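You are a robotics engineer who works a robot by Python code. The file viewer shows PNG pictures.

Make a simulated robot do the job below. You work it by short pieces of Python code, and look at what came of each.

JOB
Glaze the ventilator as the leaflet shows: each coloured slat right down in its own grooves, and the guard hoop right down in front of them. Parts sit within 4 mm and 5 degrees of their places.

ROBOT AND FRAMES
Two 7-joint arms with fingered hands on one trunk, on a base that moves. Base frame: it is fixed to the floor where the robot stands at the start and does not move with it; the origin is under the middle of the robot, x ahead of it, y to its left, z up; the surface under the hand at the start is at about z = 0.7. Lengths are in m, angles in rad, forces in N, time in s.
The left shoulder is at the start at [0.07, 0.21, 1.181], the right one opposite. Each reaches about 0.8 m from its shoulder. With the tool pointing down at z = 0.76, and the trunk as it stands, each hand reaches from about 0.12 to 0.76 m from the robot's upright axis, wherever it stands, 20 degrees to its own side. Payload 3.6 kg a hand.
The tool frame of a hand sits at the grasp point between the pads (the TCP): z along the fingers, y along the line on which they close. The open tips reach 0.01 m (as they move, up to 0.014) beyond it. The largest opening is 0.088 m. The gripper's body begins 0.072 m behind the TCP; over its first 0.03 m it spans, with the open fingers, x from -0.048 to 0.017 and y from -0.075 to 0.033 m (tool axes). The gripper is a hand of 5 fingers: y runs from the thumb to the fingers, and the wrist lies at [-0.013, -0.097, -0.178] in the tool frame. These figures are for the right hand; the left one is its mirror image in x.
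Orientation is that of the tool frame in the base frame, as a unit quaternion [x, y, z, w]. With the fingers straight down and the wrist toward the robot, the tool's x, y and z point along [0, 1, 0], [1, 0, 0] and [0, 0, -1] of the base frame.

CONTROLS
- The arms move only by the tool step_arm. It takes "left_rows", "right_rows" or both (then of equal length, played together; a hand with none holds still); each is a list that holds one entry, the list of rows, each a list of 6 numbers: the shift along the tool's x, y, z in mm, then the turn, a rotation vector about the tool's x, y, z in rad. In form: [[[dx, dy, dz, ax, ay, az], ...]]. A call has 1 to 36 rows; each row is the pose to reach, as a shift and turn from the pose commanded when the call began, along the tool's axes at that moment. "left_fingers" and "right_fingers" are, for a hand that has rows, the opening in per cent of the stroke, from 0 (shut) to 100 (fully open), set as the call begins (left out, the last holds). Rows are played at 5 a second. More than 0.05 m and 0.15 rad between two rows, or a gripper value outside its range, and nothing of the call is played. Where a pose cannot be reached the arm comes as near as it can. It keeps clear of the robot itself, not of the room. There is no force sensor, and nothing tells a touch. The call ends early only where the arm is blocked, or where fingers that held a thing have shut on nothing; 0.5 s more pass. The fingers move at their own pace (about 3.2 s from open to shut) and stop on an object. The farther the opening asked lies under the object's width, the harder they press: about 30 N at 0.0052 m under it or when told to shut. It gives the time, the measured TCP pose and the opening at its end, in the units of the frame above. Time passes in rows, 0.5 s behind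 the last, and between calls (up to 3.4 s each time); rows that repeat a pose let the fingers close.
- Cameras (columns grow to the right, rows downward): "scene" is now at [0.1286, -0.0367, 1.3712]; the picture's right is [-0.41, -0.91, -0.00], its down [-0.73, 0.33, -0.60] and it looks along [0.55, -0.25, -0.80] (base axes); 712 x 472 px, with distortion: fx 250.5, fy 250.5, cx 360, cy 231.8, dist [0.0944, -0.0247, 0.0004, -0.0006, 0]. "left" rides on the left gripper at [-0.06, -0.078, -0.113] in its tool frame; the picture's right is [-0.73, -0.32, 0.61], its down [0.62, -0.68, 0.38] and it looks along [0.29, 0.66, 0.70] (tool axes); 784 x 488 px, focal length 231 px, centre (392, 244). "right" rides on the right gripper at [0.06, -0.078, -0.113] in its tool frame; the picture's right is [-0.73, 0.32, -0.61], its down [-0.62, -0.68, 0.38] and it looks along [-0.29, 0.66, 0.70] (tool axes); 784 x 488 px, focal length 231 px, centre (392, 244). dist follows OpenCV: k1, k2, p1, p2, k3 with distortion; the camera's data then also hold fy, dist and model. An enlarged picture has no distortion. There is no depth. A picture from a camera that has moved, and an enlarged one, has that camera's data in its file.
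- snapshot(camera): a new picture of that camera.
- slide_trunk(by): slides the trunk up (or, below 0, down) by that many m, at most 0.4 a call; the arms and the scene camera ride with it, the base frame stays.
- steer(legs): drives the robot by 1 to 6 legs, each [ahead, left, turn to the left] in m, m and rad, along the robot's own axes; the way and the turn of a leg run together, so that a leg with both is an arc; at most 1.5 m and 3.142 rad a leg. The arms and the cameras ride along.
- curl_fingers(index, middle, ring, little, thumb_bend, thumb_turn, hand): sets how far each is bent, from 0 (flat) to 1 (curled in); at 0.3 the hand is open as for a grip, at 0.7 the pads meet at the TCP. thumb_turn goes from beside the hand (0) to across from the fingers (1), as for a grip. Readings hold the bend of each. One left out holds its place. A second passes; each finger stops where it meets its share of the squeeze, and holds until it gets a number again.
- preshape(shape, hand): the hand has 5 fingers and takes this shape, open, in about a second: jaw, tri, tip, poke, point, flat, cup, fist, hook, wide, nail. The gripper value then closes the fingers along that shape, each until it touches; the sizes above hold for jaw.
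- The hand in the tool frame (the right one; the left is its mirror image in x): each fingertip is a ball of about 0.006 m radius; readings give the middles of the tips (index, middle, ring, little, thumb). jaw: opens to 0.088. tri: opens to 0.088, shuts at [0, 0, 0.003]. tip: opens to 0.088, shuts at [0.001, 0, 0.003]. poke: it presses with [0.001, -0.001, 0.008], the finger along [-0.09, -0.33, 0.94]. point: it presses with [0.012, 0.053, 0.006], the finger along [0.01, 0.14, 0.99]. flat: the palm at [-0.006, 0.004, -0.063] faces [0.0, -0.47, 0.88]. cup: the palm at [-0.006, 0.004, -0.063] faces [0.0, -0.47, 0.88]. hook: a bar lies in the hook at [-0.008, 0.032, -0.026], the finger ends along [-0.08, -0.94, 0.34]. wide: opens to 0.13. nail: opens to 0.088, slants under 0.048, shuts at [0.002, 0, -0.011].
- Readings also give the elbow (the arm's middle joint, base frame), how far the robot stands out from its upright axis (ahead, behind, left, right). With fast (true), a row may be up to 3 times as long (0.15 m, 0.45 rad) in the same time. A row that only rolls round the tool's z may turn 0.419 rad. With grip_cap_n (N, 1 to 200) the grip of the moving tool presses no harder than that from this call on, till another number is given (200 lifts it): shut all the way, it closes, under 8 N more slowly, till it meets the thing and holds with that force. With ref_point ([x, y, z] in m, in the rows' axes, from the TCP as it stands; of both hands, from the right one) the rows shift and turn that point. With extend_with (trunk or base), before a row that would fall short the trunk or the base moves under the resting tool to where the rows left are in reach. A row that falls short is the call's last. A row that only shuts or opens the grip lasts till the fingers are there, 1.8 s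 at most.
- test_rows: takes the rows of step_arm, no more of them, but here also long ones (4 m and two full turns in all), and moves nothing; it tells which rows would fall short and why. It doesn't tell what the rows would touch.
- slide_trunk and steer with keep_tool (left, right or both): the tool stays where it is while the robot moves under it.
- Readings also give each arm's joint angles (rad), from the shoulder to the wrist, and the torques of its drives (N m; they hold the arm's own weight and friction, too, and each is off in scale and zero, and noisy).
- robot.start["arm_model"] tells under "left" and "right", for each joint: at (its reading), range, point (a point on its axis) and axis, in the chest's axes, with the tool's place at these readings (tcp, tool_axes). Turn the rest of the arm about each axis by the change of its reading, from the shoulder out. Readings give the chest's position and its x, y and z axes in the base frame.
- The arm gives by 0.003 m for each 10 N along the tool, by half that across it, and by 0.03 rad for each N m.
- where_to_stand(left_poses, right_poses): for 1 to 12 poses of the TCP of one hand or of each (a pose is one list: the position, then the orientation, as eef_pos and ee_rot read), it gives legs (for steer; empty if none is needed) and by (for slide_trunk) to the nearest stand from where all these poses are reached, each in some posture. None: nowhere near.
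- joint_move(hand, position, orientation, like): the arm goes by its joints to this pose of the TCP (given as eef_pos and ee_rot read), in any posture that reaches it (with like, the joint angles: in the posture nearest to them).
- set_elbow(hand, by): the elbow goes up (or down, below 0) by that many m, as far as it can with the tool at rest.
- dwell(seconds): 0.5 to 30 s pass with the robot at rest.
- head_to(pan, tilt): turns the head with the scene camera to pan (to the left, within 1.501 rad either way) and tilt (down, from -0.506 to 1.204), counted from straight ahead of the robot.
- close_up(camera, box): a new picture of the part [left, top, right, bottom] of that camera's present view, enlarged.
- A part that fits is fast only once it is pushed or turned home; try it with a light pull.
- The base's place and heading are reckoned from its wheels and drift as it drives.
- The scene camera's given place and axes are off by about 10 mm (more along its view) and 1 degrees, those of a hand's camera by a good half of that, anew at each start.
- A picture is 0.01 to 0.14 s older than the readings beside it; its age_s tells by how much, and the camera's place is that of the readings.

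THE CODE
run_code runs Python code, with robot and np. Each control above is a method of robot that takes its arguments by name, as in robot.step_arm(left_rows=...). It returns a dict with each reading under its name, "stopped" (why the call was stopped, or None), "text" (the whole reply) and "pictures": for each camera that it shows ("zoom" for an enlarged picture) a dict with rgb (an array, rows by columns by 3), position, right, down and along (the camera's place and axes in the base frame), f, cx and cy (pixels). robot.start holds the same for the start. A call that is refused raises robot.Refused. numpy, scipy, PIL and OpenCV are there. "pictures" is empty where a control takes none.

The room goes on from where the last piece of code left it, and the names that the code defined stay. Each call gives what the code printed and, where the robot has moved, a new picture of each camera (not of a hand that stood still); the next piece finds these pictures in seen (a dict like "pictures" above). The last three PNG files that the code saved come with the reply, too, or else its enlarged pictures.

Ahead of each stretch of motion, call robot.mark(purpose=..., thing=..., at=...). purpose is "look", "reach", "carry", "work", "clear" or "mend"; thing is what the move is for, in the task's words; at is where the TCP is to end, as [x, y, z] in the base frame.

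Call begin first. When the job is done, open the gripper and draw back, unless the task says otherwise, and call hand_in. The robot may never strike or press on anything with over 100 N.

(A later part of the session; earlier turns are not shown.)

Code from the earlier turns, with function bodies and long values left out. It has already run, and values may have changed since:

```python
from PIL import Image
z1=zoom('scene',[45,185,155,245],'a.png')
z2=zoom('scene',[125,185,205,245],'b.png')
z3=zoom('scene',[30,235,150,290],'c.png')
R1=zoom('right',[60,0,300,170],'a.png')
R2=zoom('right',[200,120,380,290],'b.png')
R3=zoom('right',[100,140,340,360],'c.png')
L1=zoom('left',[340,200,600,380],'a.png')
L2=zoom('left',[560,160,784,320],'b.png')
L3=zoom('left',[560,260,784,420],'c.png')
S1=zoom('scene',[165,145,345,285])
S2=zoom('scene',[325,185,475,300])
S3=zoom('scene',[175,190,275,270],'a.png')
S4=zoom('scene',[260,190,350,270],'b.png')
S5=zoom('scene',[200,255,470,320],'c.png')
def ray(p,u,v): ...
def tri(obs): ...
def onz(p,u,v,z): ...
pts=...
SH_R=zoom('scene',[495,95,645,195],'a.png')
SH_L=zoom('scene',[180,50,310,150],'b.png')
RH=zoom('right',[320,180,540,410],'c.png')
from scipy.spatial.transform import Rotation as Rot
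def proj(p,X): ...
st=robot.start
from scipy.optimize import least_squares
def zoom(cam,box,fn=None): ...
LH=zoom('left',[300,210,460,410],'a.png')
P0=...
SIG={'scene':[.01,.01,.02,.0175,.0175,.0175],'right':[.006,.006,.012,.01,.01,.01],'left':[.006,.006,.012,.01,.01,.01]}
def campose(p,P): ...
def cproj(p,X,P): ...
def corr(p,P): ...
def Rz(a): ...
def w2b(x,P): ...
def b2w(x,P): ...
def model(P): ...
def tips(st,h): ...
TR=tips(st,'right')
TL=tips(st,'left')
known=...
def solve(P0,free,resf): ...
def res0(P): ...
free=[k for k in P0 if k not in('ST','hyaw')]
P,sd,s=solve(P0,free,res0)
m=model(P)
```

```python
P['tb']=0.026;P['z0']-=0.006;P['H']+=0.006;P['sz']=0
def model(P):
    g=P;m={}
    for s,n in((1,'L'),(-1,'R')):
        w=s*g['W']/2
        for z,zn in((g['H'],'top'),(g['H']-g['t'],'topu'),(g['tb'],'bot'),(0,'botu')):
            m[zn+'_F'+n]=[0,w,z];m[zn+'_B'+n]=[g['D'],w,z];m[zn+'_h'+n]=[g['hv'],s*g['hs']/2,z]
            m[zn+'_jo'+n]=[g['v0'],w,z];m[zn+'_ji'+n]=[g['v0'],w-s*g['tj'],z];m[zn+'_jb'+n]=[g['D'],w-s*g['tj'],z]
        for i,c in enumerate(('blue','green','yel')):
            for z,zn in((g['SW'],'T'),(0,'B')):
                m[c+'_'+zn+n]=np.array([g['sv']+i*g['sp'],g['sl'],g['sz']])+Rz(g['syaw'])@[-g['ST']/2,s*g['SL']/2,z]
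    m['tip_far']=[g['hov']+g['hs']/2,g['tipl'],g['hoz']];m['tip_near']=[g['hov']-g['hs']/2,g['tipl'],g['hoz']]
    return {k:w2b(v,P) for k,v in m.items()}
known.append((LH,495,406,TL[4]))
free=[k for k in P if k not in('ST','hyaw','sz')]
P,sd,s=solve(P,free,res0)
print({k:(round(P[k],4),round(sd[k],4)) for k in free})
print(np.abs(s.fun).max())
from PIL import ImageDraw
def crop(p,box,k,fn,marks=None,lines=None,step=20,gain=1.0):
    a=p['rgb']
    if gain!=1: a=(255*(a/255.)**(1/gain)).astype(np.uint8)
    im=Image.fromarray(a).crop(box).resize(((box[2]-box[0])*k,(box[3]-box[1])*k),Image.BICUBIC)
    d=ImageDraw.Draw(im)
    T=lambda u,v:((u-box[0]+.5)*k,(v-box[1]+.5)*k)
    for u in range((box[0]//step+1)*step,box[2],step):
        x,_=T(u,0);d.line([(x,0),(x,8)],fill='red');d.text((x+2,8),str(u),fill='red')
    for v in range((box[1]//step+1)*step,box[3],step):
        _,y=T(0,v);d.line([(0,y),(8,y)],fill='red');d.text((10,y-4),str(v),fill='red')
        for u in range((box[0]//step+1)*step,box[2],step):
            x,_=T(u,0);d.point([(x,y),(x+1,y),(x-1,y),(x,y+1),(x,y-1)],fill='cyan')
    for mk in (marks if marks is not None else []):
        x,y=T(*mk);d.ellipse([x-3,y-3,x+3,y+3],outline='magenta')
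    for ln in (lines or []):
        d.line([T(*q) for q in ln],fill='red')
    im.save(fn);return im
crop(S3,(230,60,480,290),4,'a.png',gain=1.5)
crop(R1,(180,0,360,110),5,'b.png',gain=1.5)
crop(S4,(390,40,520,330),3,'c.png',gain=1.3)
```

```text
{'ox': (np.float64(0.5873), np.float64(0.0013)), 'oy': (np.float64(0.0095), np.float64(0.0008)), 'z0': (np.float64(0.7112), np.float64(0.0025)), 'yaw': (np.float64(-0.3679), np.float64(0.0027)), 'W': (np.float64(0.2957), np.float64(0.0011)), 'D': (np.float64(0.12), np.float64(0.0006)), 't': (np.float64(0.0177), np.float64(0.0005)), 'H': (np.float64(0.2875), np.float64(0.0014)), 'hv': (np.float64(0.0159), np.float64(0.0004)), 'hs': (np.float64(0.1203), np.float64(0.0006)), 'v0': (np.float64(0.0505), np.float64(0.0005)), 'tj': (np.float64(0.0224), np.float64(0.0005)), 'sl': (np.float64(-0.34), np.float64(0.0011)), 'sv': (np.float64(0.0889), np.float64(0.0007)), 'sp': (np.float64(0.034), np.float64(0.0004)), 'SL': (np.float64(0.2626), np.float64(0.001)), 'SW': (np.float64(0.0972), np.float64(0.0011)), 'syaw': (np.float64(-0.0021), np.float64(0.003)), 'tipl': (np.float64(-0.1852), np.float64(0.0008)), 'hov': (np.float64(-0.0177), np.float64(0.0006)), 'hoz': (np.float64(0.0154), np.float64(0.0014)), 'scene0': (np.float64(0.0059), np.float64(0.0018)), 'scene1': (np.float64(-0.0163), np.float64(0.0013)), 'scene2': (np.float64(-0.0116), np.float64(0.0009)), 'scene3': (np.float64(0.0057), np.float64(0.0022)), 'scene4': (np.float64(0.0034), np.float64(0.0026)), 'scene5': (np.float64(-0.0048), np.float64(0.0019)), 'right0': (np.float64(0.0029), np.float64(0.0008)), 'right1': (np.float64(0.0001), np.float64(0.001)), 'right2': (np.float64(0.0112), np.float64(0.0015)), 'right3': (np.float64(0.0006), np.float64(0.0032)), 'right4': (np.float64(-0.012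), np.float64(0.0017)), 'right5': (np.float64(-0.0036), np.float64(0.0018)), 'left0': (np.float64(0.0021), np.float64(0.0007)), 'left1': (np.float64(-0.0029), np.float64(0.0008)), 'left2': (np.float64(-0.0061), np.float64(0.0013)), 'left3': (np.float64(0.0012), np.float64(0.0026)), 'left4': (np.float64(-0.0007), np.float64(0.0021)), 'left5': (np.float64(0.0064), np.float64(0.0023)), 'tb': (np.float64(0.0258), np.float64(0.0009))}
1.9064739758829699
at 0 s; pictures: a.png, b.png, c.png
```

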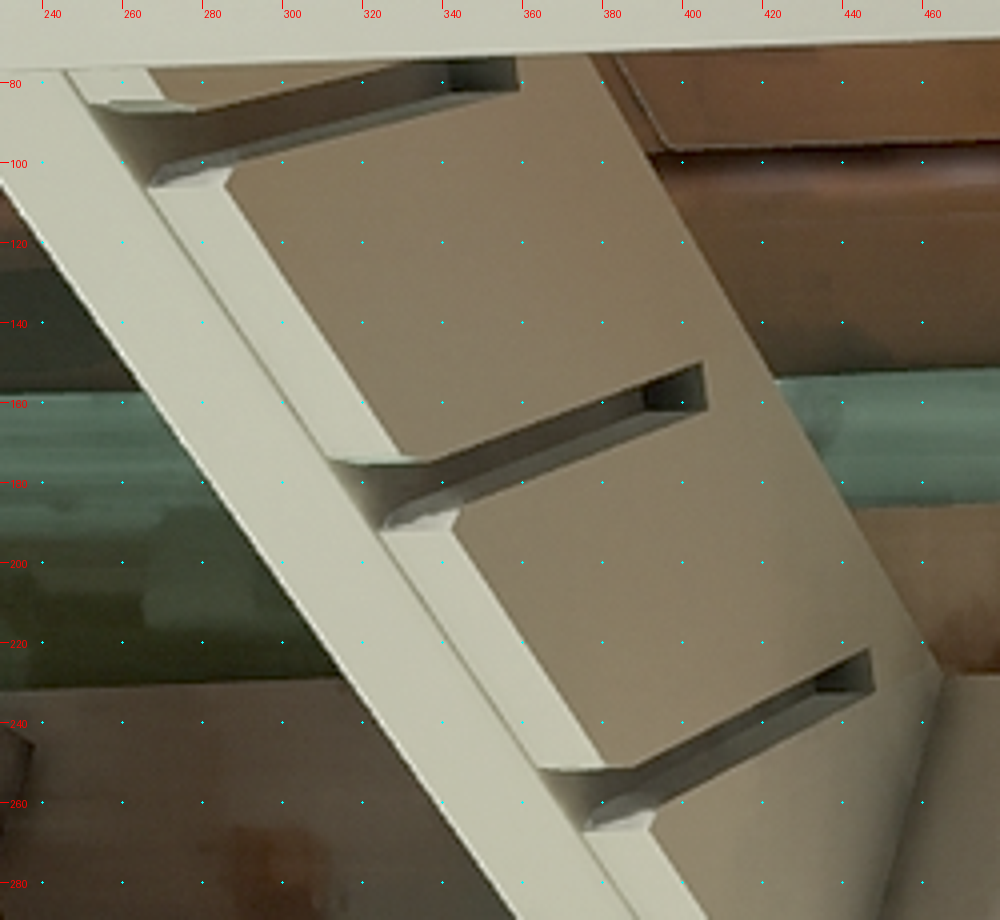

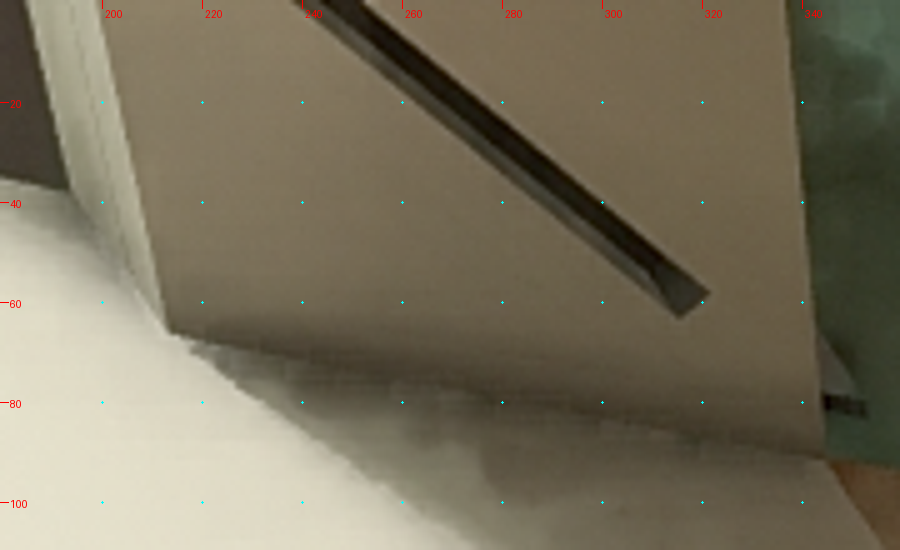

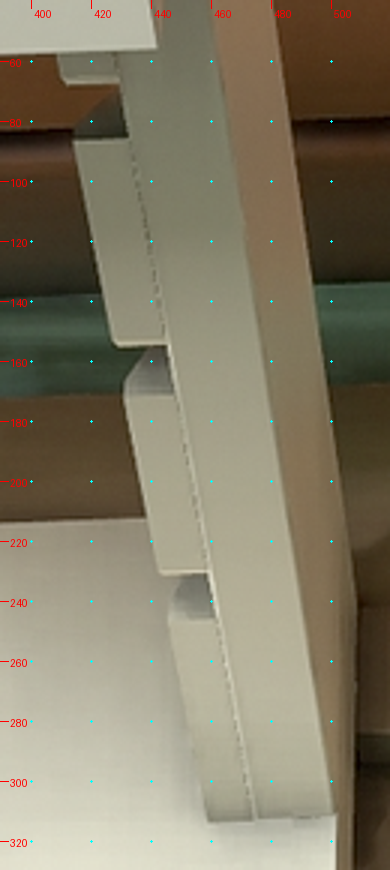

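```python
def onw(p,u,v,ax,val,PP=None):
    PP=PP or P
    o,d=ray(corr(p,PP),u,v);o=b2w(o,PP);d=d@Rz(PP['yaw'])
    return o+d*(val-o[ax])/d[ax]
li=P['W']/2-P['tj']
print('inner face')
for n,u,v in [('g3 end lo',359.5,82),('g3 lo',290,99.5),('g3 up',279,87),('g3 up2',328,75),('g2 end up',405,150),('g2 end lo',406.5,161.5),('g2 up',337,174.5),('g2 lo',345,185),('g1 end up',446,221.5),('g1 end lo',448,232),('g1 up',388,251),('g1 lo',394,261)]:
    print(n,onw(S3,u,v,1,li))
for n,u,v in [('end up',321.5,58),('end lo',315.5,63),('up',252.5,0),('lo',238,0)]: print(n,onw(R1,u,v,1,li))
print(b2w(tri([(corr(S3,P),446,221.5),(corr(R1,P),321.5,58)])[0],P),b2w(tri([(corr(S3,P),448,232),(corr(R1,P),315.5,63)])[0],P))
print('front')
for u,v in [(270.5,84.5),(252,85),(285.5,105.5),(266.5,106),(330,173.5),(312.5,174),(342,191),(325,191.5),(381,251),(364,251.5),(391.5,266.5),(375,267)]: print(onw(S3,u,v,0,P['v0']))
for u,v in [(410,66),(429,66),(414,86),(433,85.5),(427,153.5),(445,153),(430.5,171),(447,170.5),(442.5,230),(459,229.5),(446,246),(461.5,245.5),(474.5,313)]: print(onw(S4,u,v,0,P['v0']))
print('hoop')
for p,u,v in [(S2,528,300),(S2,520,265),(S2,543,355),(S2,470,239),(S2,200,250),(S2,200,395),(S2,480,380),(R3,480,366),(R3,440,390),(R3,520,341)]: print(onw(p,u,v,2,P['hoz']))
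print('battens')
for p,u,v in [(S2,452,235),(S2,490,400),(S2,172,246),(S2,180,413)]: print(onw(p,u,v,2,0.01))
print('board')
for p,u,v in [(S2,585,408),(R3,405,455),(R3,662,283),(S5,44,259)]: print(onw(p,u,v,2,0.0))
print('posts')
print(b2w(tri([(corr(S2,P),436,189),(corr(R2,P),405,385)])[0],P),b2w(tri([(corr(S2,P),195,200),(corr(R2,P),257,166),(corr(L2,P),290,372)])[0],P))
print('wall hinge')
sc=dict(st['pictures']['scene']);sc['cam']='scene'
print(b2w(tri([(corr(sc,P),428,158),(corr(R2,P),660,205)])[0],P),b2w(tri([(corr(sc,P),451,156),(corr(R2,P),715,290)])[0],P))
print('ledge',onw(S5,300,262,2,-0.01),'robot',b2w([0,0,0],P))
for u,v in [(48,290),(214,278)]: print('leaflet',onw(sc,u,v,2,-0.006))
print(b2w(st['left_eef_pos'],P),b2w(st['right_eef_pos'],P))
crop(L2,(120,200,360,410),4,'a.png',gain=1.5)
crop(R2,(400,280,570,440),5,'b.png',gain=1.3)
crop(L1,(340,280,560,410),4,'c.png')
```

```text
inner face
g3 end lo [0.1053 0.1254 0.1581]
g3 lo [0.0555 0.1254 0.1997]
g3 up [0.0539 0.1254 0.2092]
g3 up2 [0.0873 0.1254 0.1816]
g2 end up [0.1091 0.1254 0.1047]
g2 end lo [0.1052 0.1254 0.1003]
g2 up [0.0543 0.1254 0.1509]
g2 lo [0.055  0.1254 0.1426]
g1 end up [0.1083 0.1254 0.0475]
g1 end lo [0.1051 0.1254 0.0426]
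g1 up [0.0549 0.1254 0.0922]
g1 lo [0.0545 0.1254 0.0846]
end up [0.1083 0.1254 0.0466]
end lo [0.1046 0.1254 0.0422]
up [0.0761 0.1254 0.074 ]
lo [0.0689 0.1254 0.0718]
[0.1086 0.1257 0.0467] [0.1047 0.1252 0.0426]
front
[0.0505 0.1257 0.2143]
[0.0505 0.1333 0.2144]
[0.0505 0.1252 0.2013]
[0.0505 0.1331 0.2014]
[0.0505 0.1254 0.1561]
[0.0505 0.1331 0.1562]
[0.0505 0.1252 0.1436]
[0.0505 0.1328 0.1437]
[0.0505 0.1254 0.098 ]
[0.0505 0.1335 0.0981]
[0.0505 0.1253 0.0854]
[0.0505 0.1332 0.0855]
[ 0.0505 -0.1251  0.2137]
[ 0.0505 -0.1332  0.2133]
[ 0.0505 -0.1251  0.2012]
[ 0.0505 -0.1334  0.2011]
[ 0.0505 -0.125   0.156 ]
[ 0.0505 -0.1332  0.1559]
[ 0.0505 -0.125   0.1435]
[ 0.0505 -0.1327  0.1434]
[ 0.0505 -0.1251  0.0984]
[ 0.0505 -0.1332  0.0983]
[ 0.0505 -0.1253  0.0854]
[ 0.0505 -0.133   0.0853]
[ 0.0505 -0.1333  0.0259]
hoop
[-0.0152 -0.4875  0.0154]
[ 0.0158 -0.4891  0.0154]
[-0.0611 -0.4869  0.0154]
[ 0.0415 -0.4562  0.0154]
[ 0.0419 -0.2466  0.0154]
[-0.0798 -0.2396  0.0154]
[-0.0784 -0.4374  0.0154]
[-0.0235 -0.4869  0.0154]
[-0.0551 -0.4867  0.0154]
[ 0.0124 -0.4864  0.0154]
battens
[ 0.0497 -0.4449  0.01  ]
[-0.0914 -0.4428  0.01  ]
[ 0.0503 -0.2254  0.01  ]
[-0.0901 -0.2251  0.01  ]
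board
[-0.0963 -0.5122  0.    ]
[-0.0933 -0.5136  0.    ]
[ 0.1718 -0.5121  0.    ]
[-0.0963  0.161   0.    ]
posts
[ 0.0788 -0.4345  0.0306] [ 0.0801 -0.2449  0.0292]
wall hinge
[ 0.1864 -0.4419  0.2322] [ 0.1837 -0.5054  0.2354]
ledge [-0.1093 -0.1065 -0.01  ] robot [-0.5446 -0.2201 -0.7112]
leaflet [-0.0419  0.6082 -0.006 ]
leaflet [-0.035   0.1896 -0.006 ]
[ 0.0023 -0.0673  0.4515] [-0.0521 -0.5441  0.3925]
at 0 s; pictures: a.png, b.png, c.png
```

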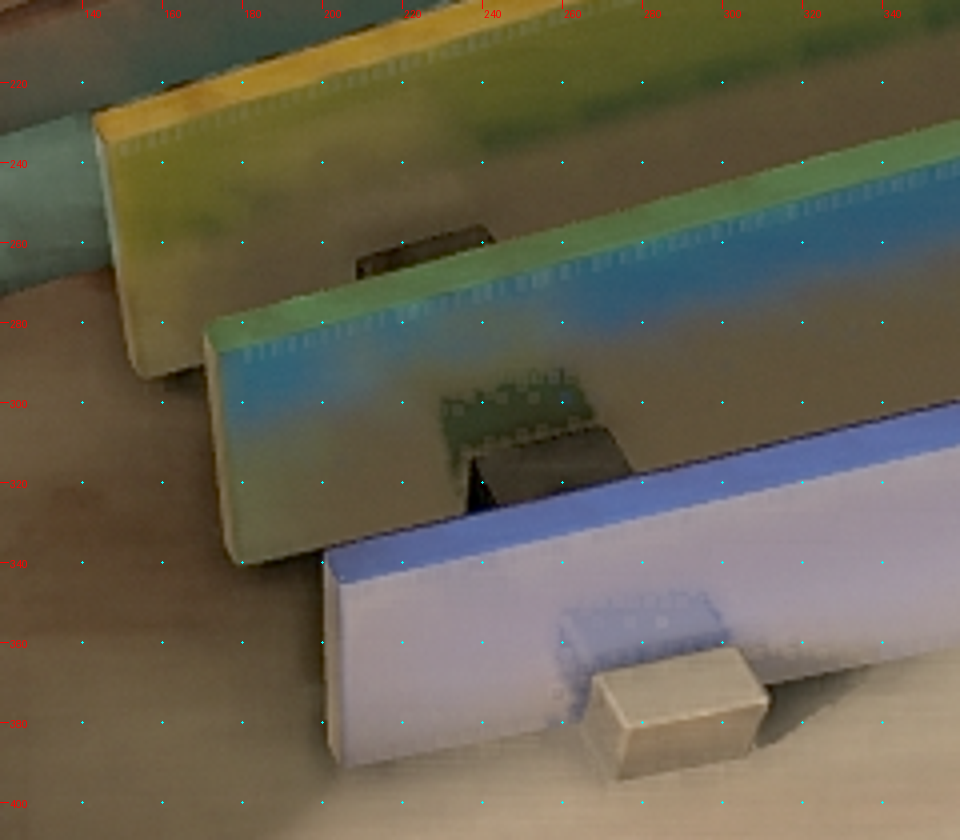

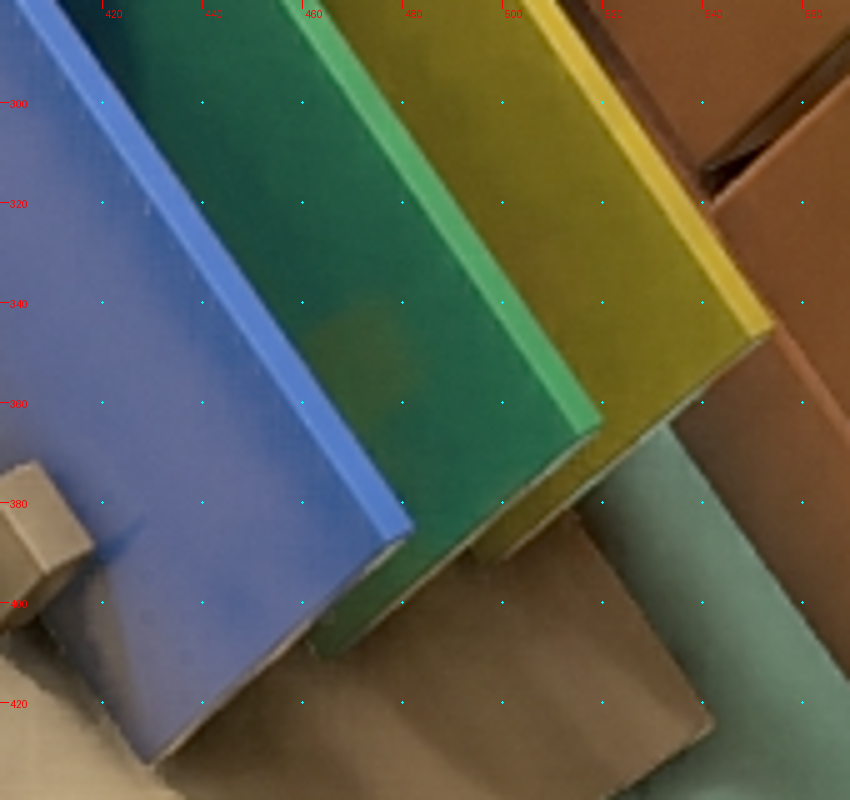

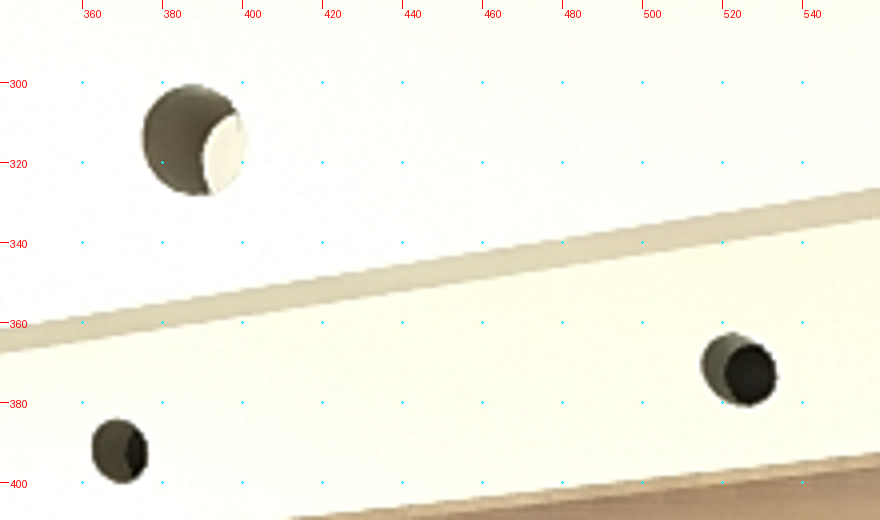

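```python
def triw(*obs):
    X,e=tri([(corr(p,P),u,v) for p,u,v in obs]);return b2w(X,P),np.round(np.array(e)*1000,1)
print('rail top/stile',triw((R2,532,182),(L2,463,9)))
print('door bottom',triw((R2,490,237),(L2,427,101)))
S6=zoom('scene',[310,130,480,230],'a.png')
R4=zoom('right',[270,130,430,260],'b.png')
L4=zoom('left',[620,80,784,220],'c.png')
for c,p,uv in(('blue',L2,[(200.5,336.5),(205,344.5)]),('green',L2,[(170.5,279.5),(174,287.5)]),('yel',L2,[(143,227.5),(146,235)]),('blue',R2,[(482.5,384.5),(476.5,388.5)]),('green',R2,[(520.5,363),(515,366.5)]),('yel',R2,[(554.5,344.5),(549.5,347.5)])):
    print(c,[onw(p,u,v,2,P['SW']) for u,v in uv])
AM=robot.start['arm_model']
def fk(h,q,full=False):
    A=AM[h];Rm=np.eye(3);t=np.zeros(3);ps=[]
    for i in range(7):
        ax=np.array(A['axis'][i]);ax=ax/np.linalg.norm(ax);pt=np.array(A['point'][i])
        ps.append(Rm@pt+t)
        a=q[i]-A['at'][i];K=np.array([[0,-ax[2],ax[1]],[ax[2],0,-ax[0]],[-ax[1],ax[0],0]])
        Ri=np.eye(3)+np.sin(a)*K+(1-np.cos(a))*K@K
        t=Rm@(pt-Ri@pt)+t;Rm=Rm@Ri
    p=Rm@np.array(A['tcp'])+t;Rt=Rm@np.array(A['tool_axes']).T
    return (p,Rt,np.array(ps)) if full else (p,Rt)
print(fk('right',np.zeros(7),True))
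```

```text
rail top/stile (array([ 0.2069, -0.3567,  0.1245]), array([0.1, 0.1]))
door bottom (array([ 0.2066, -0.357 ,  0.0426]), array([0.4, 0.4]))
blue [array([ 0.0913, -0.2091,  0.0972]), array([ 0.0867, -0.2092,  0.0972])]
green [array([ 0.1255, -0.2092,  0.0972]), array([ 0.1206, -0.2089,  0.0972])]
yel [array([ 0.1596, -0.2093,  0.0972]), array([ 0.1547, -0.2089,  0.0972])]
blue [array([ 0.0916, -0.47  ,  0.0972]), array([ 0.0863, -0.4704,  0.0972])]
green [array([ 0.1258, -0.4698,  0.0972]), array([ 0.1204, -0.47  ,  0.0972])]
yel [array([ 0.1593, -0.47  ,  0.0972]), array([ 0.154 , -0.4701,  0.0972])]
(array([ 0.0395, -0.1971, -0.7977]), array([[-0.0001,  0.7997, -0.6003],
       [ 1.    , -0.001 , -0.0015],
       [-0.0018, -0.6003, -0.7997]]), array([[ 0.0676, -0.1402,  0.0005],
       [ 0.0675, -0.2082,  0.0007],
       [ 0.0678, -0.2084, -0.0913],
       [ 0.0973, -0.2088, -0.3061],
       [ 0.0683, -0.2089, -0.3994],
       [ 0.0687, -0.2093, -0.5974],
       [ 0.0688, -0.2093, -0.6523]]))
at 0 s; pictures: a.png, b.png, c.png
```

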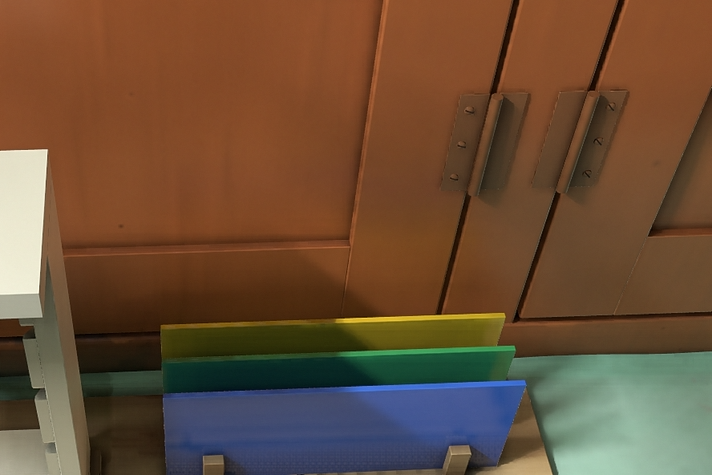

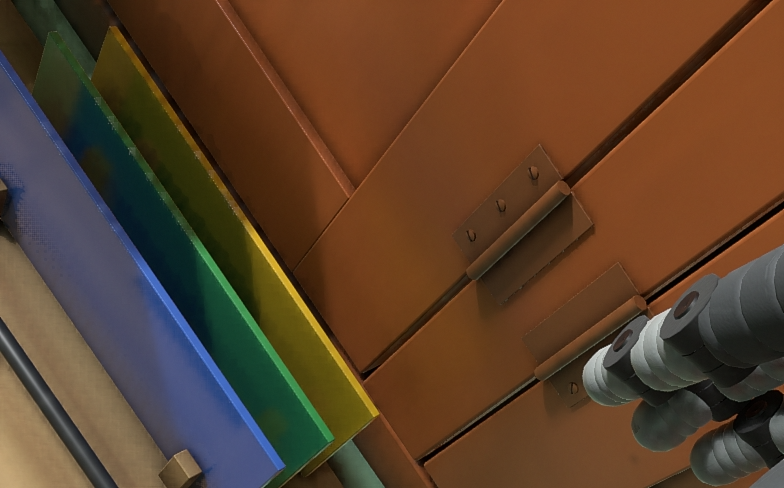

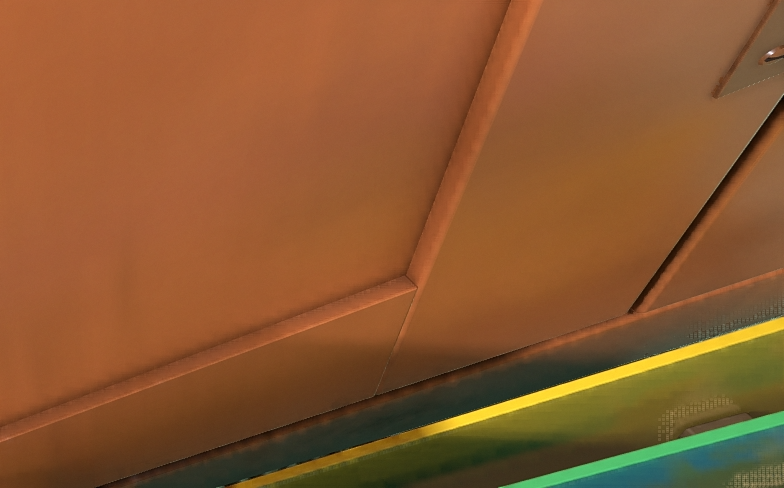

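```python
def Rw(phi,yaw=0.):
    f=np.radians(phi)
    return Rz(np.radians(yaw))@np.array([[0,1,0],[np.cos(f),0,np.sin(f)],[np.sin(f),0,-np.cos(f)]]).T
def pose_b(pw,Rm): return w2b(pw,P),Rz(P['yaw'])@Rm
cur=dict(st)
def chest(s): return np.array(s['chest position']),np.array(s['chest axes']).T
def ik(h,pb,Rb,q0,dz=0,wq=0.002,s=None):
    c,Rc=chest(s or cur);c=c+[0,0,dz]
    pt=Rc.T@(pb-c);Rt=Rc.T@Rb
    rg=np.array(AM[h]['range'])
    def f(q):
        p,Rm=fk(h,q)
        return np.r_[p-pt,0.2*Rot.from_matrix(Rm@Rt.T).as_rotvec(),wq*(q-q0)]
    r=least_squares(f,np.clip(q0,rg[:,0]+1e-3,rg[:,1]-1e-3),bounds=(rg[:,0],rg[:,1]))
    return r.x,np.linalg.norm(r.fun[:6])
for h in('right','left'):
    p,Rm,ps=fk(h,st[h+'_joint angles'],True);c,Rc=chest(st);print(Rc@p+c,st[h+'_eef_pos']);print(b2w(ps@Rc.T+c,P))
dg=np.array([np.cos(np.radians(40)),0,-np.sin(np.radians(40))]);ng=np.array([np.sin(np.radians(40)),0,np.cos(np.radians(40))])
mouth=[np.array([0.0505,0,z]) for z in(0.0918,0.1498,0.2077)]
T={'pickG':([0.123,-0.34,0.08],Rw(0)),'pickY':([0.157,-0.34,0.08],Rw(0)),'liftY':([0.157,-0.34,0.2],Rw(0)),'pickB':([0.089,-0.34,0.08],Rw(0)),
'pre1':(mouth[0]-0.095*dg,Rw(50)),'in1':(mouth[0]-0.008*dg,Rw(50)),'pre3':(mouth[2]-0.095*dg,Rw(50)),'in3':(mouth[2]-0.008*dg,Rw(50)),
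'hooppick':([-0.018,-0.487,0.015],Rw(45,90)),'hooppick0':([-0.018,-0.487,0.015],Rw(0,90)),'hoopup':([0.016,0,0.61],Rw(45)),'hoopup90':([0.016,0,0.61],Rw(90)),'hoopdn':([0.016,0,0.31],Rw(45))}
for dz in(0,-0.1):
    print(dz)
    for k,(p,Rm) in T.items():
        q,e=ik('right',*pose_b(p,Rm),np.array([0.3,0.5,0.5,1.4,0.5,-0.5,0.5]),dz)
        print(k,np.round(q,2),round(e,4))
def rows_from(p0,R0,poses):
    return [list(map(float,np.r_[1000*R0.T@(p-p0),Rot.from_matrix(R0.T@Rm).as_rotvec()])) for p,Rm in poses]
def meas(h,s=None):
    s=s or cur
    return np.array(s[h+'_eef_pos']),Rot.from_quat(s[h+'_ee_rot']).as_matrix()
seq=[([0.123,-0.34,0.14],Rw(0)),T['pickG'],([0.123,-0.34,0.2],Rw(0)),([-0.04,-0.3,0.2],Rw(40)),T['pre1'],T['in1'],T['pre1'],([-0.04,-0.3,0.2],Rw(40)),T['liftY'],T['pickY'],T['liftY'],([-0.04,-0.3,0.2],Rw(40)),T['pre3'],T['in3']]
print(robot.test_rows(right_rows=[rows_from(*meas('right'),[pose_b(*x) for x in seq])])['text'])
```

```text
[ 0.3406 -0.4773  1.1047] [0.343, -0.4794, 1.1037]
[[-0.4285 -0.3279  0.4685]
 [-0.404  -0.3913  0.4686]
 [-0.4036 -0.4821  0.4541]
 [-0.3767 -0.6962  0.4333]
 [-0.2922 -0.6796  0.4793]
 [-0.1413 -0.5899  0.5711]
 [-0.1104 -0.5778  0.5272]]
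[ 0.5636 -0.0528  1.1625] [0.5653, -0.0541, 1.1627]
[[-0.5309 -0.0622  0.4685]
 [-0.5553  0.0011  0.4685]
 [-0.4838  0.0429  0.5089]
 [-0.3022  0.1155  0.6023]
 [-0.2226  0.0617  0.6195]
 [-0.0951 -0.0896  0.629 ]
 [-0.0641 -0.0777  0.5851]]
0
pickG [ 0.35  0.37 -0.04  1.48  0.14 -1.23  0.38] 0.0
pickY [ 0.47  0.35 -0.04  1.3   0.14 -1.16  0.33] 0.0
liftY [ 0.65  0.66 -0.34  1.52  0.43 -1.41  0.58] 0.0001
pickB [ 0.24  0.38 -0.03  1.64  0.13 -1.28  0.43] 0.0
pre1 [ 0.32 -0.15 -0.84  1.35 -1.34 -1.23  1.44] 0.0001
in1 [ 0.52 -0.16 -0.87  0.92 -1.3  -1.15  1.75] 0.0001
pre3 [ 0.34 -0.24 -0.75  1.64 -1.26 -1.25  1.04] 0.0001
in3 [ 0.45 -0.18 -0.69  1.36 -1.23 -1.13  1.27] 0.0001
hooppick [ 0.27  1.01 -0.81  0.74  2.86 -1.41 -2.31] 0.0401
hooppick0 [ 0.03  0.79  0.09  1.23  1.44 -1.41 -1.6 ] 0.0001
hoopup [ 1.12 -0.4  -0.42  1.6  -0.81 -1.41  0.44] 0.0452
hoopup90 [ 0.93 -0.23 -0.67  1.63 -1.34 -1.03  0.87] 0.0001
hoopdn [ 0.48 -0.3  -0.62  1.63 -1.09 -1.27  0.86] 0.0001
-0.1
pickG [ 0.53  0.71 -0.35  1.66  0.44 -1.41  0.67] 0.0001
pickY [ 0.58  0.52 -0.18  1.49  0.3  -1.41  0.45] 0.0001
liftY [ 1.14  0.96 -0.92  1.56  0.84 -1.41  0.82] 0.0002
pickB [ 0.49  0.85 -0.45  1.82  0.5  -1.41  0.84] 0.0001
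pre1 [ 0.33 -0.22 -0.76  1.61 -1.27 -1.25  1.09] 0.0001
in1 [ 0.45 -0.17 -0.71  1.31 -1.25 -1.13  1.33] 0.0001
pre3 [ 0.48 -0.33 -0.7   1.77 -1.16 -1.35  0.76] 0.0001
in3 [ 0.52 -0.26 -0.6   1.55 -1.14 -1.18  0.95] 0.0001
hooppick [ 0.09  1.19 -0.54  1.03  2.86 -1.41 -2.12] 0.0209
hooppick0 [-0.08  1.02  0.12  1.51  1.66 -1.41 -1.37] 0.0001
hoopup [ 1.48 -0.4  -0.31  1.31 -0.69 -1.41  0.44] 0.0559
hoopup90 [ 1.18 -0.32 -0.55  1.53 -1.18 -1.03  0.7 ] 0.0001
hoopdn [ 0.67 -0.37 -0.57  1.69 -1.   -1.41  0.65] 0.0001
right hand would fall short: row 2, 3, 4, 5, 6, 7, 8, 9, 10, 11, 12, 13, 14 (row 2: joint 1, 2 at its end (1 is at the shoulder); short by 0.05 m and 0.0 rad; another posture of the arm reaches the last pose; with extend_with the robot looks for a place from which the rows are in reach)
right fingertips at the last pose, as now bent (base frame): [[0.66, -0.012, 0.963], [0.657, -0.026, 0.963], [0.649, -0.038, 0.965], [0.632, -0.046, 0.973], [0.599, 0.006, 0.887]]
at 0 s; pictures: scene
```

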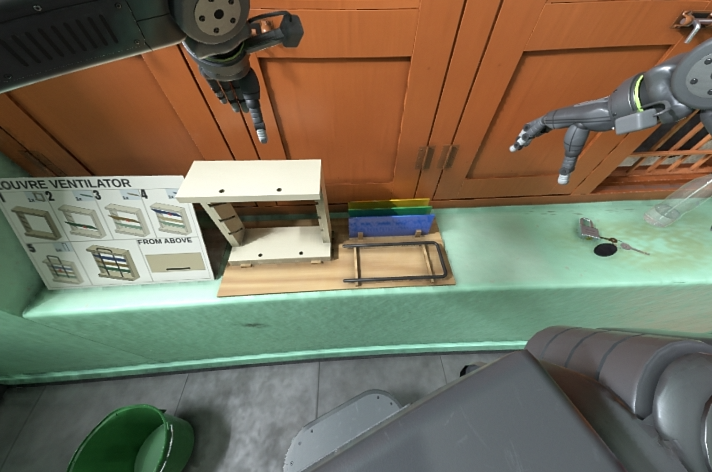

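```python
for z in (0.0,0.15,0.25): print('bucket',z,[onw(sc,u,v,2,z-P['z0']) for u,v in((135,405),(195,435),(70,468))])
print('skirting',onw(sc,320,362,2,-P['z0']),onw(sc,100,378,2,-P['z0']))
print('base front',[onz(corr(sc,P),u,v,0.25) for u,v in((378,390),(298,432),(340,405))])
T2={k:T[k] for k in('pickY','liftY','pickB','pre1','in1','pre3','in3')}
T2.update({'liftB':([0.089,-0.34,0.13],Rw(0)),'mid':([-0.03,-0.3,0.2],Rw(50)),'hp':([-0.018,-0.487,0.015],Rw(-15,-90)),'hm':([-0.05,-0.42,0.28],Rw(45,-50)),'hu':([0.016,0,0.61],Rw(75)),'hd':([0.016,0,0.31],Rw(75))})
def fake(v,l,hd,dz):
    c=w2b([v,l,0],P);c[2]=1.18+dz
    return {'chest position':c,'chest axes':Rz(P['yaw']+np.radians(hd)).T}
def ikm(h,pb,Rb,q0,s):
    c,Rc=chest(s);pt=Rc.T@(pb-c);Rt=Rc.T@Rb;rg=np.array(AM[h]['range'])
    def f(q):
        p,Rm=fk(h,q)
        return np.r_[p-pt,0.2*Rot.from_matrix(Rm@Rt.T).as_rotvec(),0.01*max(0,abs(q[5])-1.1),0.01*max(0,0.2-q[1]),0.01*max(0,0.9-q[3]),0.0005*(q-q0)]
    r=least_squares(f,q0,bounds=(rg[:,0],rg[:,1]),max_nfev=40)
    return r.x,np.linalg.norm(r.fun[:9])
q0=np.array([0.3,0.4,-0.2,1.4,0.0,-0.9,0.3])
out=[]
for v in(-0.52,-0.58):
  for l in(-0.1,0.0):
    for hd in(0,15):
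      for dz in(0,-0.08):
        s_=fake(v,l,hd,dz);es=[ikm('right',*pose_b(*x),q0,s_)[1] for x in T2.values()]
        print(v,l,hd,dz,np.round(np.array(es)*100,2))
print(list(T2))
```

```text
bucket 0.0 [array([-0.2459,  0.7475, -0.7112]), array([-0.3699,  0.4585, -0.7112]), array([-0.4337,  0.895 , -0.7112])]
bucket 0.15 [array([-0.2631,  0.6437, -0.5612]), array([-0.3737,  0.3859, -0.5612]), array([-0.4307,  0.7753, -0.5612])]
bucket 0.25 [array([-0.2746,  0.5745, -0.4612]), array([-0.3763,  0.3375, -0.4612]), array([-0.4287,  0.6955, -0.4612])]
skirting [-0.1438 -0.0388 -0.7112] [-0.1285  0.95   -0.7112]
base front [array([ 0.2058, -0.1586,  0.25  ]), array([0.2153, 0.1458, 0.25  ]), array([ 0.223 , -0.0116,  0.25  ])]
-0.52 -0.1 0 0 [0.   0.03 0.01 0.23 0.26 0.33 0.24 0.04 0.   0.47 0.25 0.5  0.22]
-0.52 -0.1 0 -0.08 [0.01 0.01 0.06 0.28 0.23 0.47 0.32 0.01 0.   0.63 0.39 0.57 0.26]
-0.52 -0.1 15 0 [0.   0.04 0.   0.12 0.08 0.25 0.12 0.01 0.   0.39 0.23 0.41 0.07]
-0.52 -0.1 15 -0.08 [0.01 0.02 0.01 0.19 0.09 0.4  0.22 0.01 0.94 0.14 1.48 0.51 0.11]
-0.52 0.0 0 0 [0.09 0.01 0.   0.   0.   0.08 0.   0.   0.   0.24 0.06 0.33 0.  ]
-0.52 0.0 0 -0.08 [0.01 0.01 0.01 0.01 0.   0.27 0.08 0.01 0.   0.36 0.23 0.43 0.  ]
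-0.52 0.0 15 0 [0.   0.01 0.   0.   0.   0.02 0.   0.   0.   0.02 0.05 0.31 0.  ]
-0.52 0.0 15 -0.08 [0.   0.01 0.   0.   0.   0.23 0.02 0.   0.   0.08 0.21 0.46 0.  ]
-0.58 -0.1 0 0 [1.15 0.19 0.   0.23 0.35 0.29 0.23 0.01 0.   0.34 0.23 0.37 0.23]
-0.58 -0.1 0 -0.08 [0.3  0.11 0.01 0.26 0.24 0.4  0.27 0.06 0.   0.51 0.35 0.38 0.23]
-0.58 -0.1 15 0 [0.03 0.01 0.   0.08 0.05 0.19 0.06 0.01 0.   0.26 0.2  0.27 0.03]
-0.58 -0.1 15 -0.08 [0.01 0.05 0.01 0.14 0.04 0.32 0.14 0.01 0.   0.33 0.3  0.34 0.05]
-0.58 0.0 0 0 [2.29 0.47 0.02 0.   0.03 0.04 0.01 0.   0.   0.38 0.04 0.18 0.  ]
-0.58 0.0 0 -0.08 [0.71 0.33 0.01 0.   0.01 0.2  0.02 0.01 0.   0.22 0.17 0.23 0.  ]
-0.58 0.0 15 0 [0.27 0.01 0.   0.   0.   0.   0.   0.   0.   0.11 0.01 0.15 0.  ]
-0.58 0.0 15 -0.08 [0.   0.01 0.   0.   0.   0.16 0.   0.01 0.   0.04 0.14 0.25 0.  ]
['pickY', 'liftY', 'pickB', 'pre1', 'in1', 'pre3', 'in3', 'liftB', 'mid', 'hp', 'hm', 'hu', 'hd']
at 0 s; pictures: none, as the robot has not moved
```

```python
import pickle
Pstart=dict(P)
d=Rz(P['yaw'])@[0.01,0.19,0]
robot.mark(purpose='reach',thing='green slat',at=w2b([0.123,-0.34,0.085],P).tolist())
cur=robot.steer(legs=[[float(d[0]),float(d[1]),0.0]])
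print(cur['text'])
```

```text
time: 2.5
left_eef_pos: [0.6418, 0.1099, 1.1616]
left_ee_rot: [0.709, 0.705, 0.0, -0.001]
left_gripper_width: 0.0877
left_shape: jaw
left_bend: [0.3, 0.3, 0.3, 0.3, 0.3, 0.97]
left_fingertips: [[-0.0054, 0.0488, 0.0018], [0.0089, 0.0503, 0.0025], [0.0243, 0.0496, -0.0008], [0.036, 0.048, -0.0156], [-0.0005, -0.05, 0.0013]]
left_joint angles: [2.03, 0.145, -1.676, 1.396, 1.408, -1.412, 1.272]
left_joint torques: [12.94, 2.32, 5.22, -2.2, -0.37, 0.28, 0.11]
left_elbow: [0.426, 0.3936, 1.3172]
right_eef_pos: [0.4152, -0.313, 1.1032]
right_ee_rot: [0.71, 0.704, 0.001, -0.002]
right_gripper_width: 0.0878
right_shape: jaw
right_bend: [0.3, 0.3, 0.3, 0.3, 0.3, 0.97]
right_fingertips: [[0.0041, 0.0488, 0.002], [-0.0086, 0.0504, 0.003], [-0.0231, 0.0499, -0.0008], [-0.0362, 0.0476, -0.0159], [-0.0001, -0.0494, 0.0015]]
right_joint angles: [-1.15, 1.176, 1.648, 2.114, 1.578, -1.415, 0.15]
right_joint torques: [1.29, 5.28, 5.5, -0.37, -0.07, 0.47, 0.06]
right_elbow: [0.0618, -0.336, 1.1464]
trunk travel left (down, up): [-0.717, 0.223]
robot x, y, heading: [0.0769, 0.1697, -0.004]
stands out: [0.63, 0.267, 0.287, 0.567]
chest position: [0.0786, 0.1665, 1.1805]
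chest axes: [[1.0, -0.0077, -0.002], [0.0077, 1.0, 0.0017], [0.002, -0.0017, 1.0]]
head pan, tilt: [-0.424, 0.925]
at 2 s; pictures: scene, right, left
```

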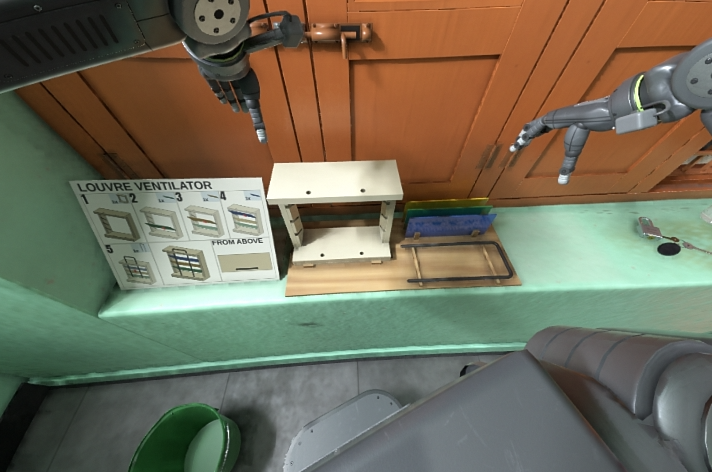

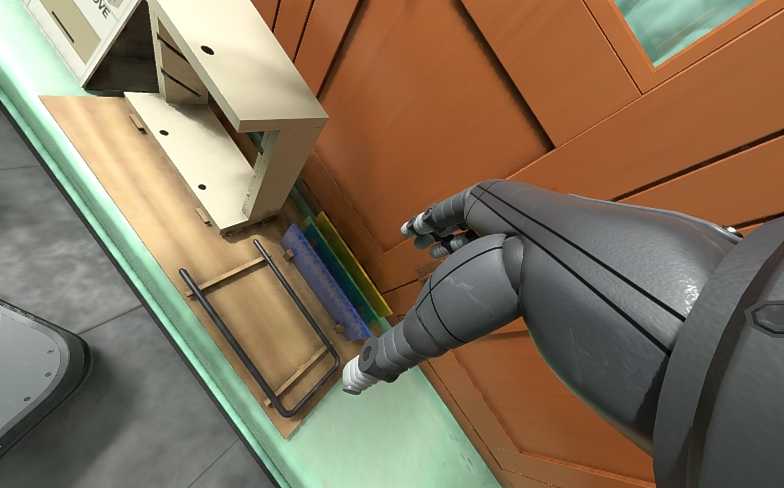

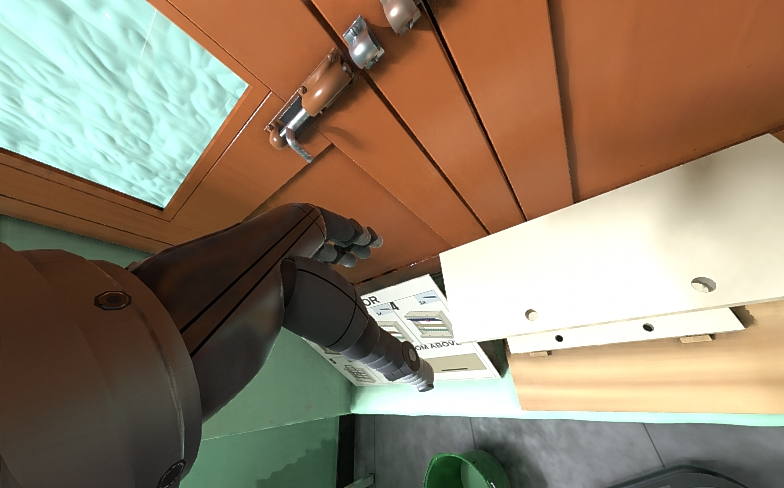

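```python
st1=dict(cur);seen1=dict(seen)
for k in seen1: seen1[k]['cam']=k
A1=zoom('scene',[260,150,410,275]);A2=zoom('scene',[390,190,530,295]);B1=zoom('right',[100,20,340,245]);B2=zoom('right',[170,200,400,440]);C1=zoom('left',[430,120,784,370])
m=model(P)
def show(p,fn,PP=None,keys=None):
    m=model(PP or P);h,w=p['rgb'].shape[:2]
    crop(p,(0,0,w,h),2,fn,marks=[cproj(p,X,PP or P) for k,X in m.items()],step=50)
show(A1,'a.png');show(B1,'b.png');show(C1,'c.png')
for p in (A1,B1,C1): print(p['position'],p['along'],p['right'])
```

```text
[0.2051 0.1312 1.3712] [ 0.5449 -0.2501 -0.8004] [-0.418  -0.9084 -0.0007]
[ 0.3386 -0.2519  1.2165] [ 0.6536 -0.2955 -0.6968] [ 0.3164 -0.7296  0.6063]
[0.5653 0.0504 1.2762] [ 0.6565  0.2853 -0.6984] [-0.3305 -0.7233 -0.6063]
at 2 s; pictures: a.png, b.png, c.png
```

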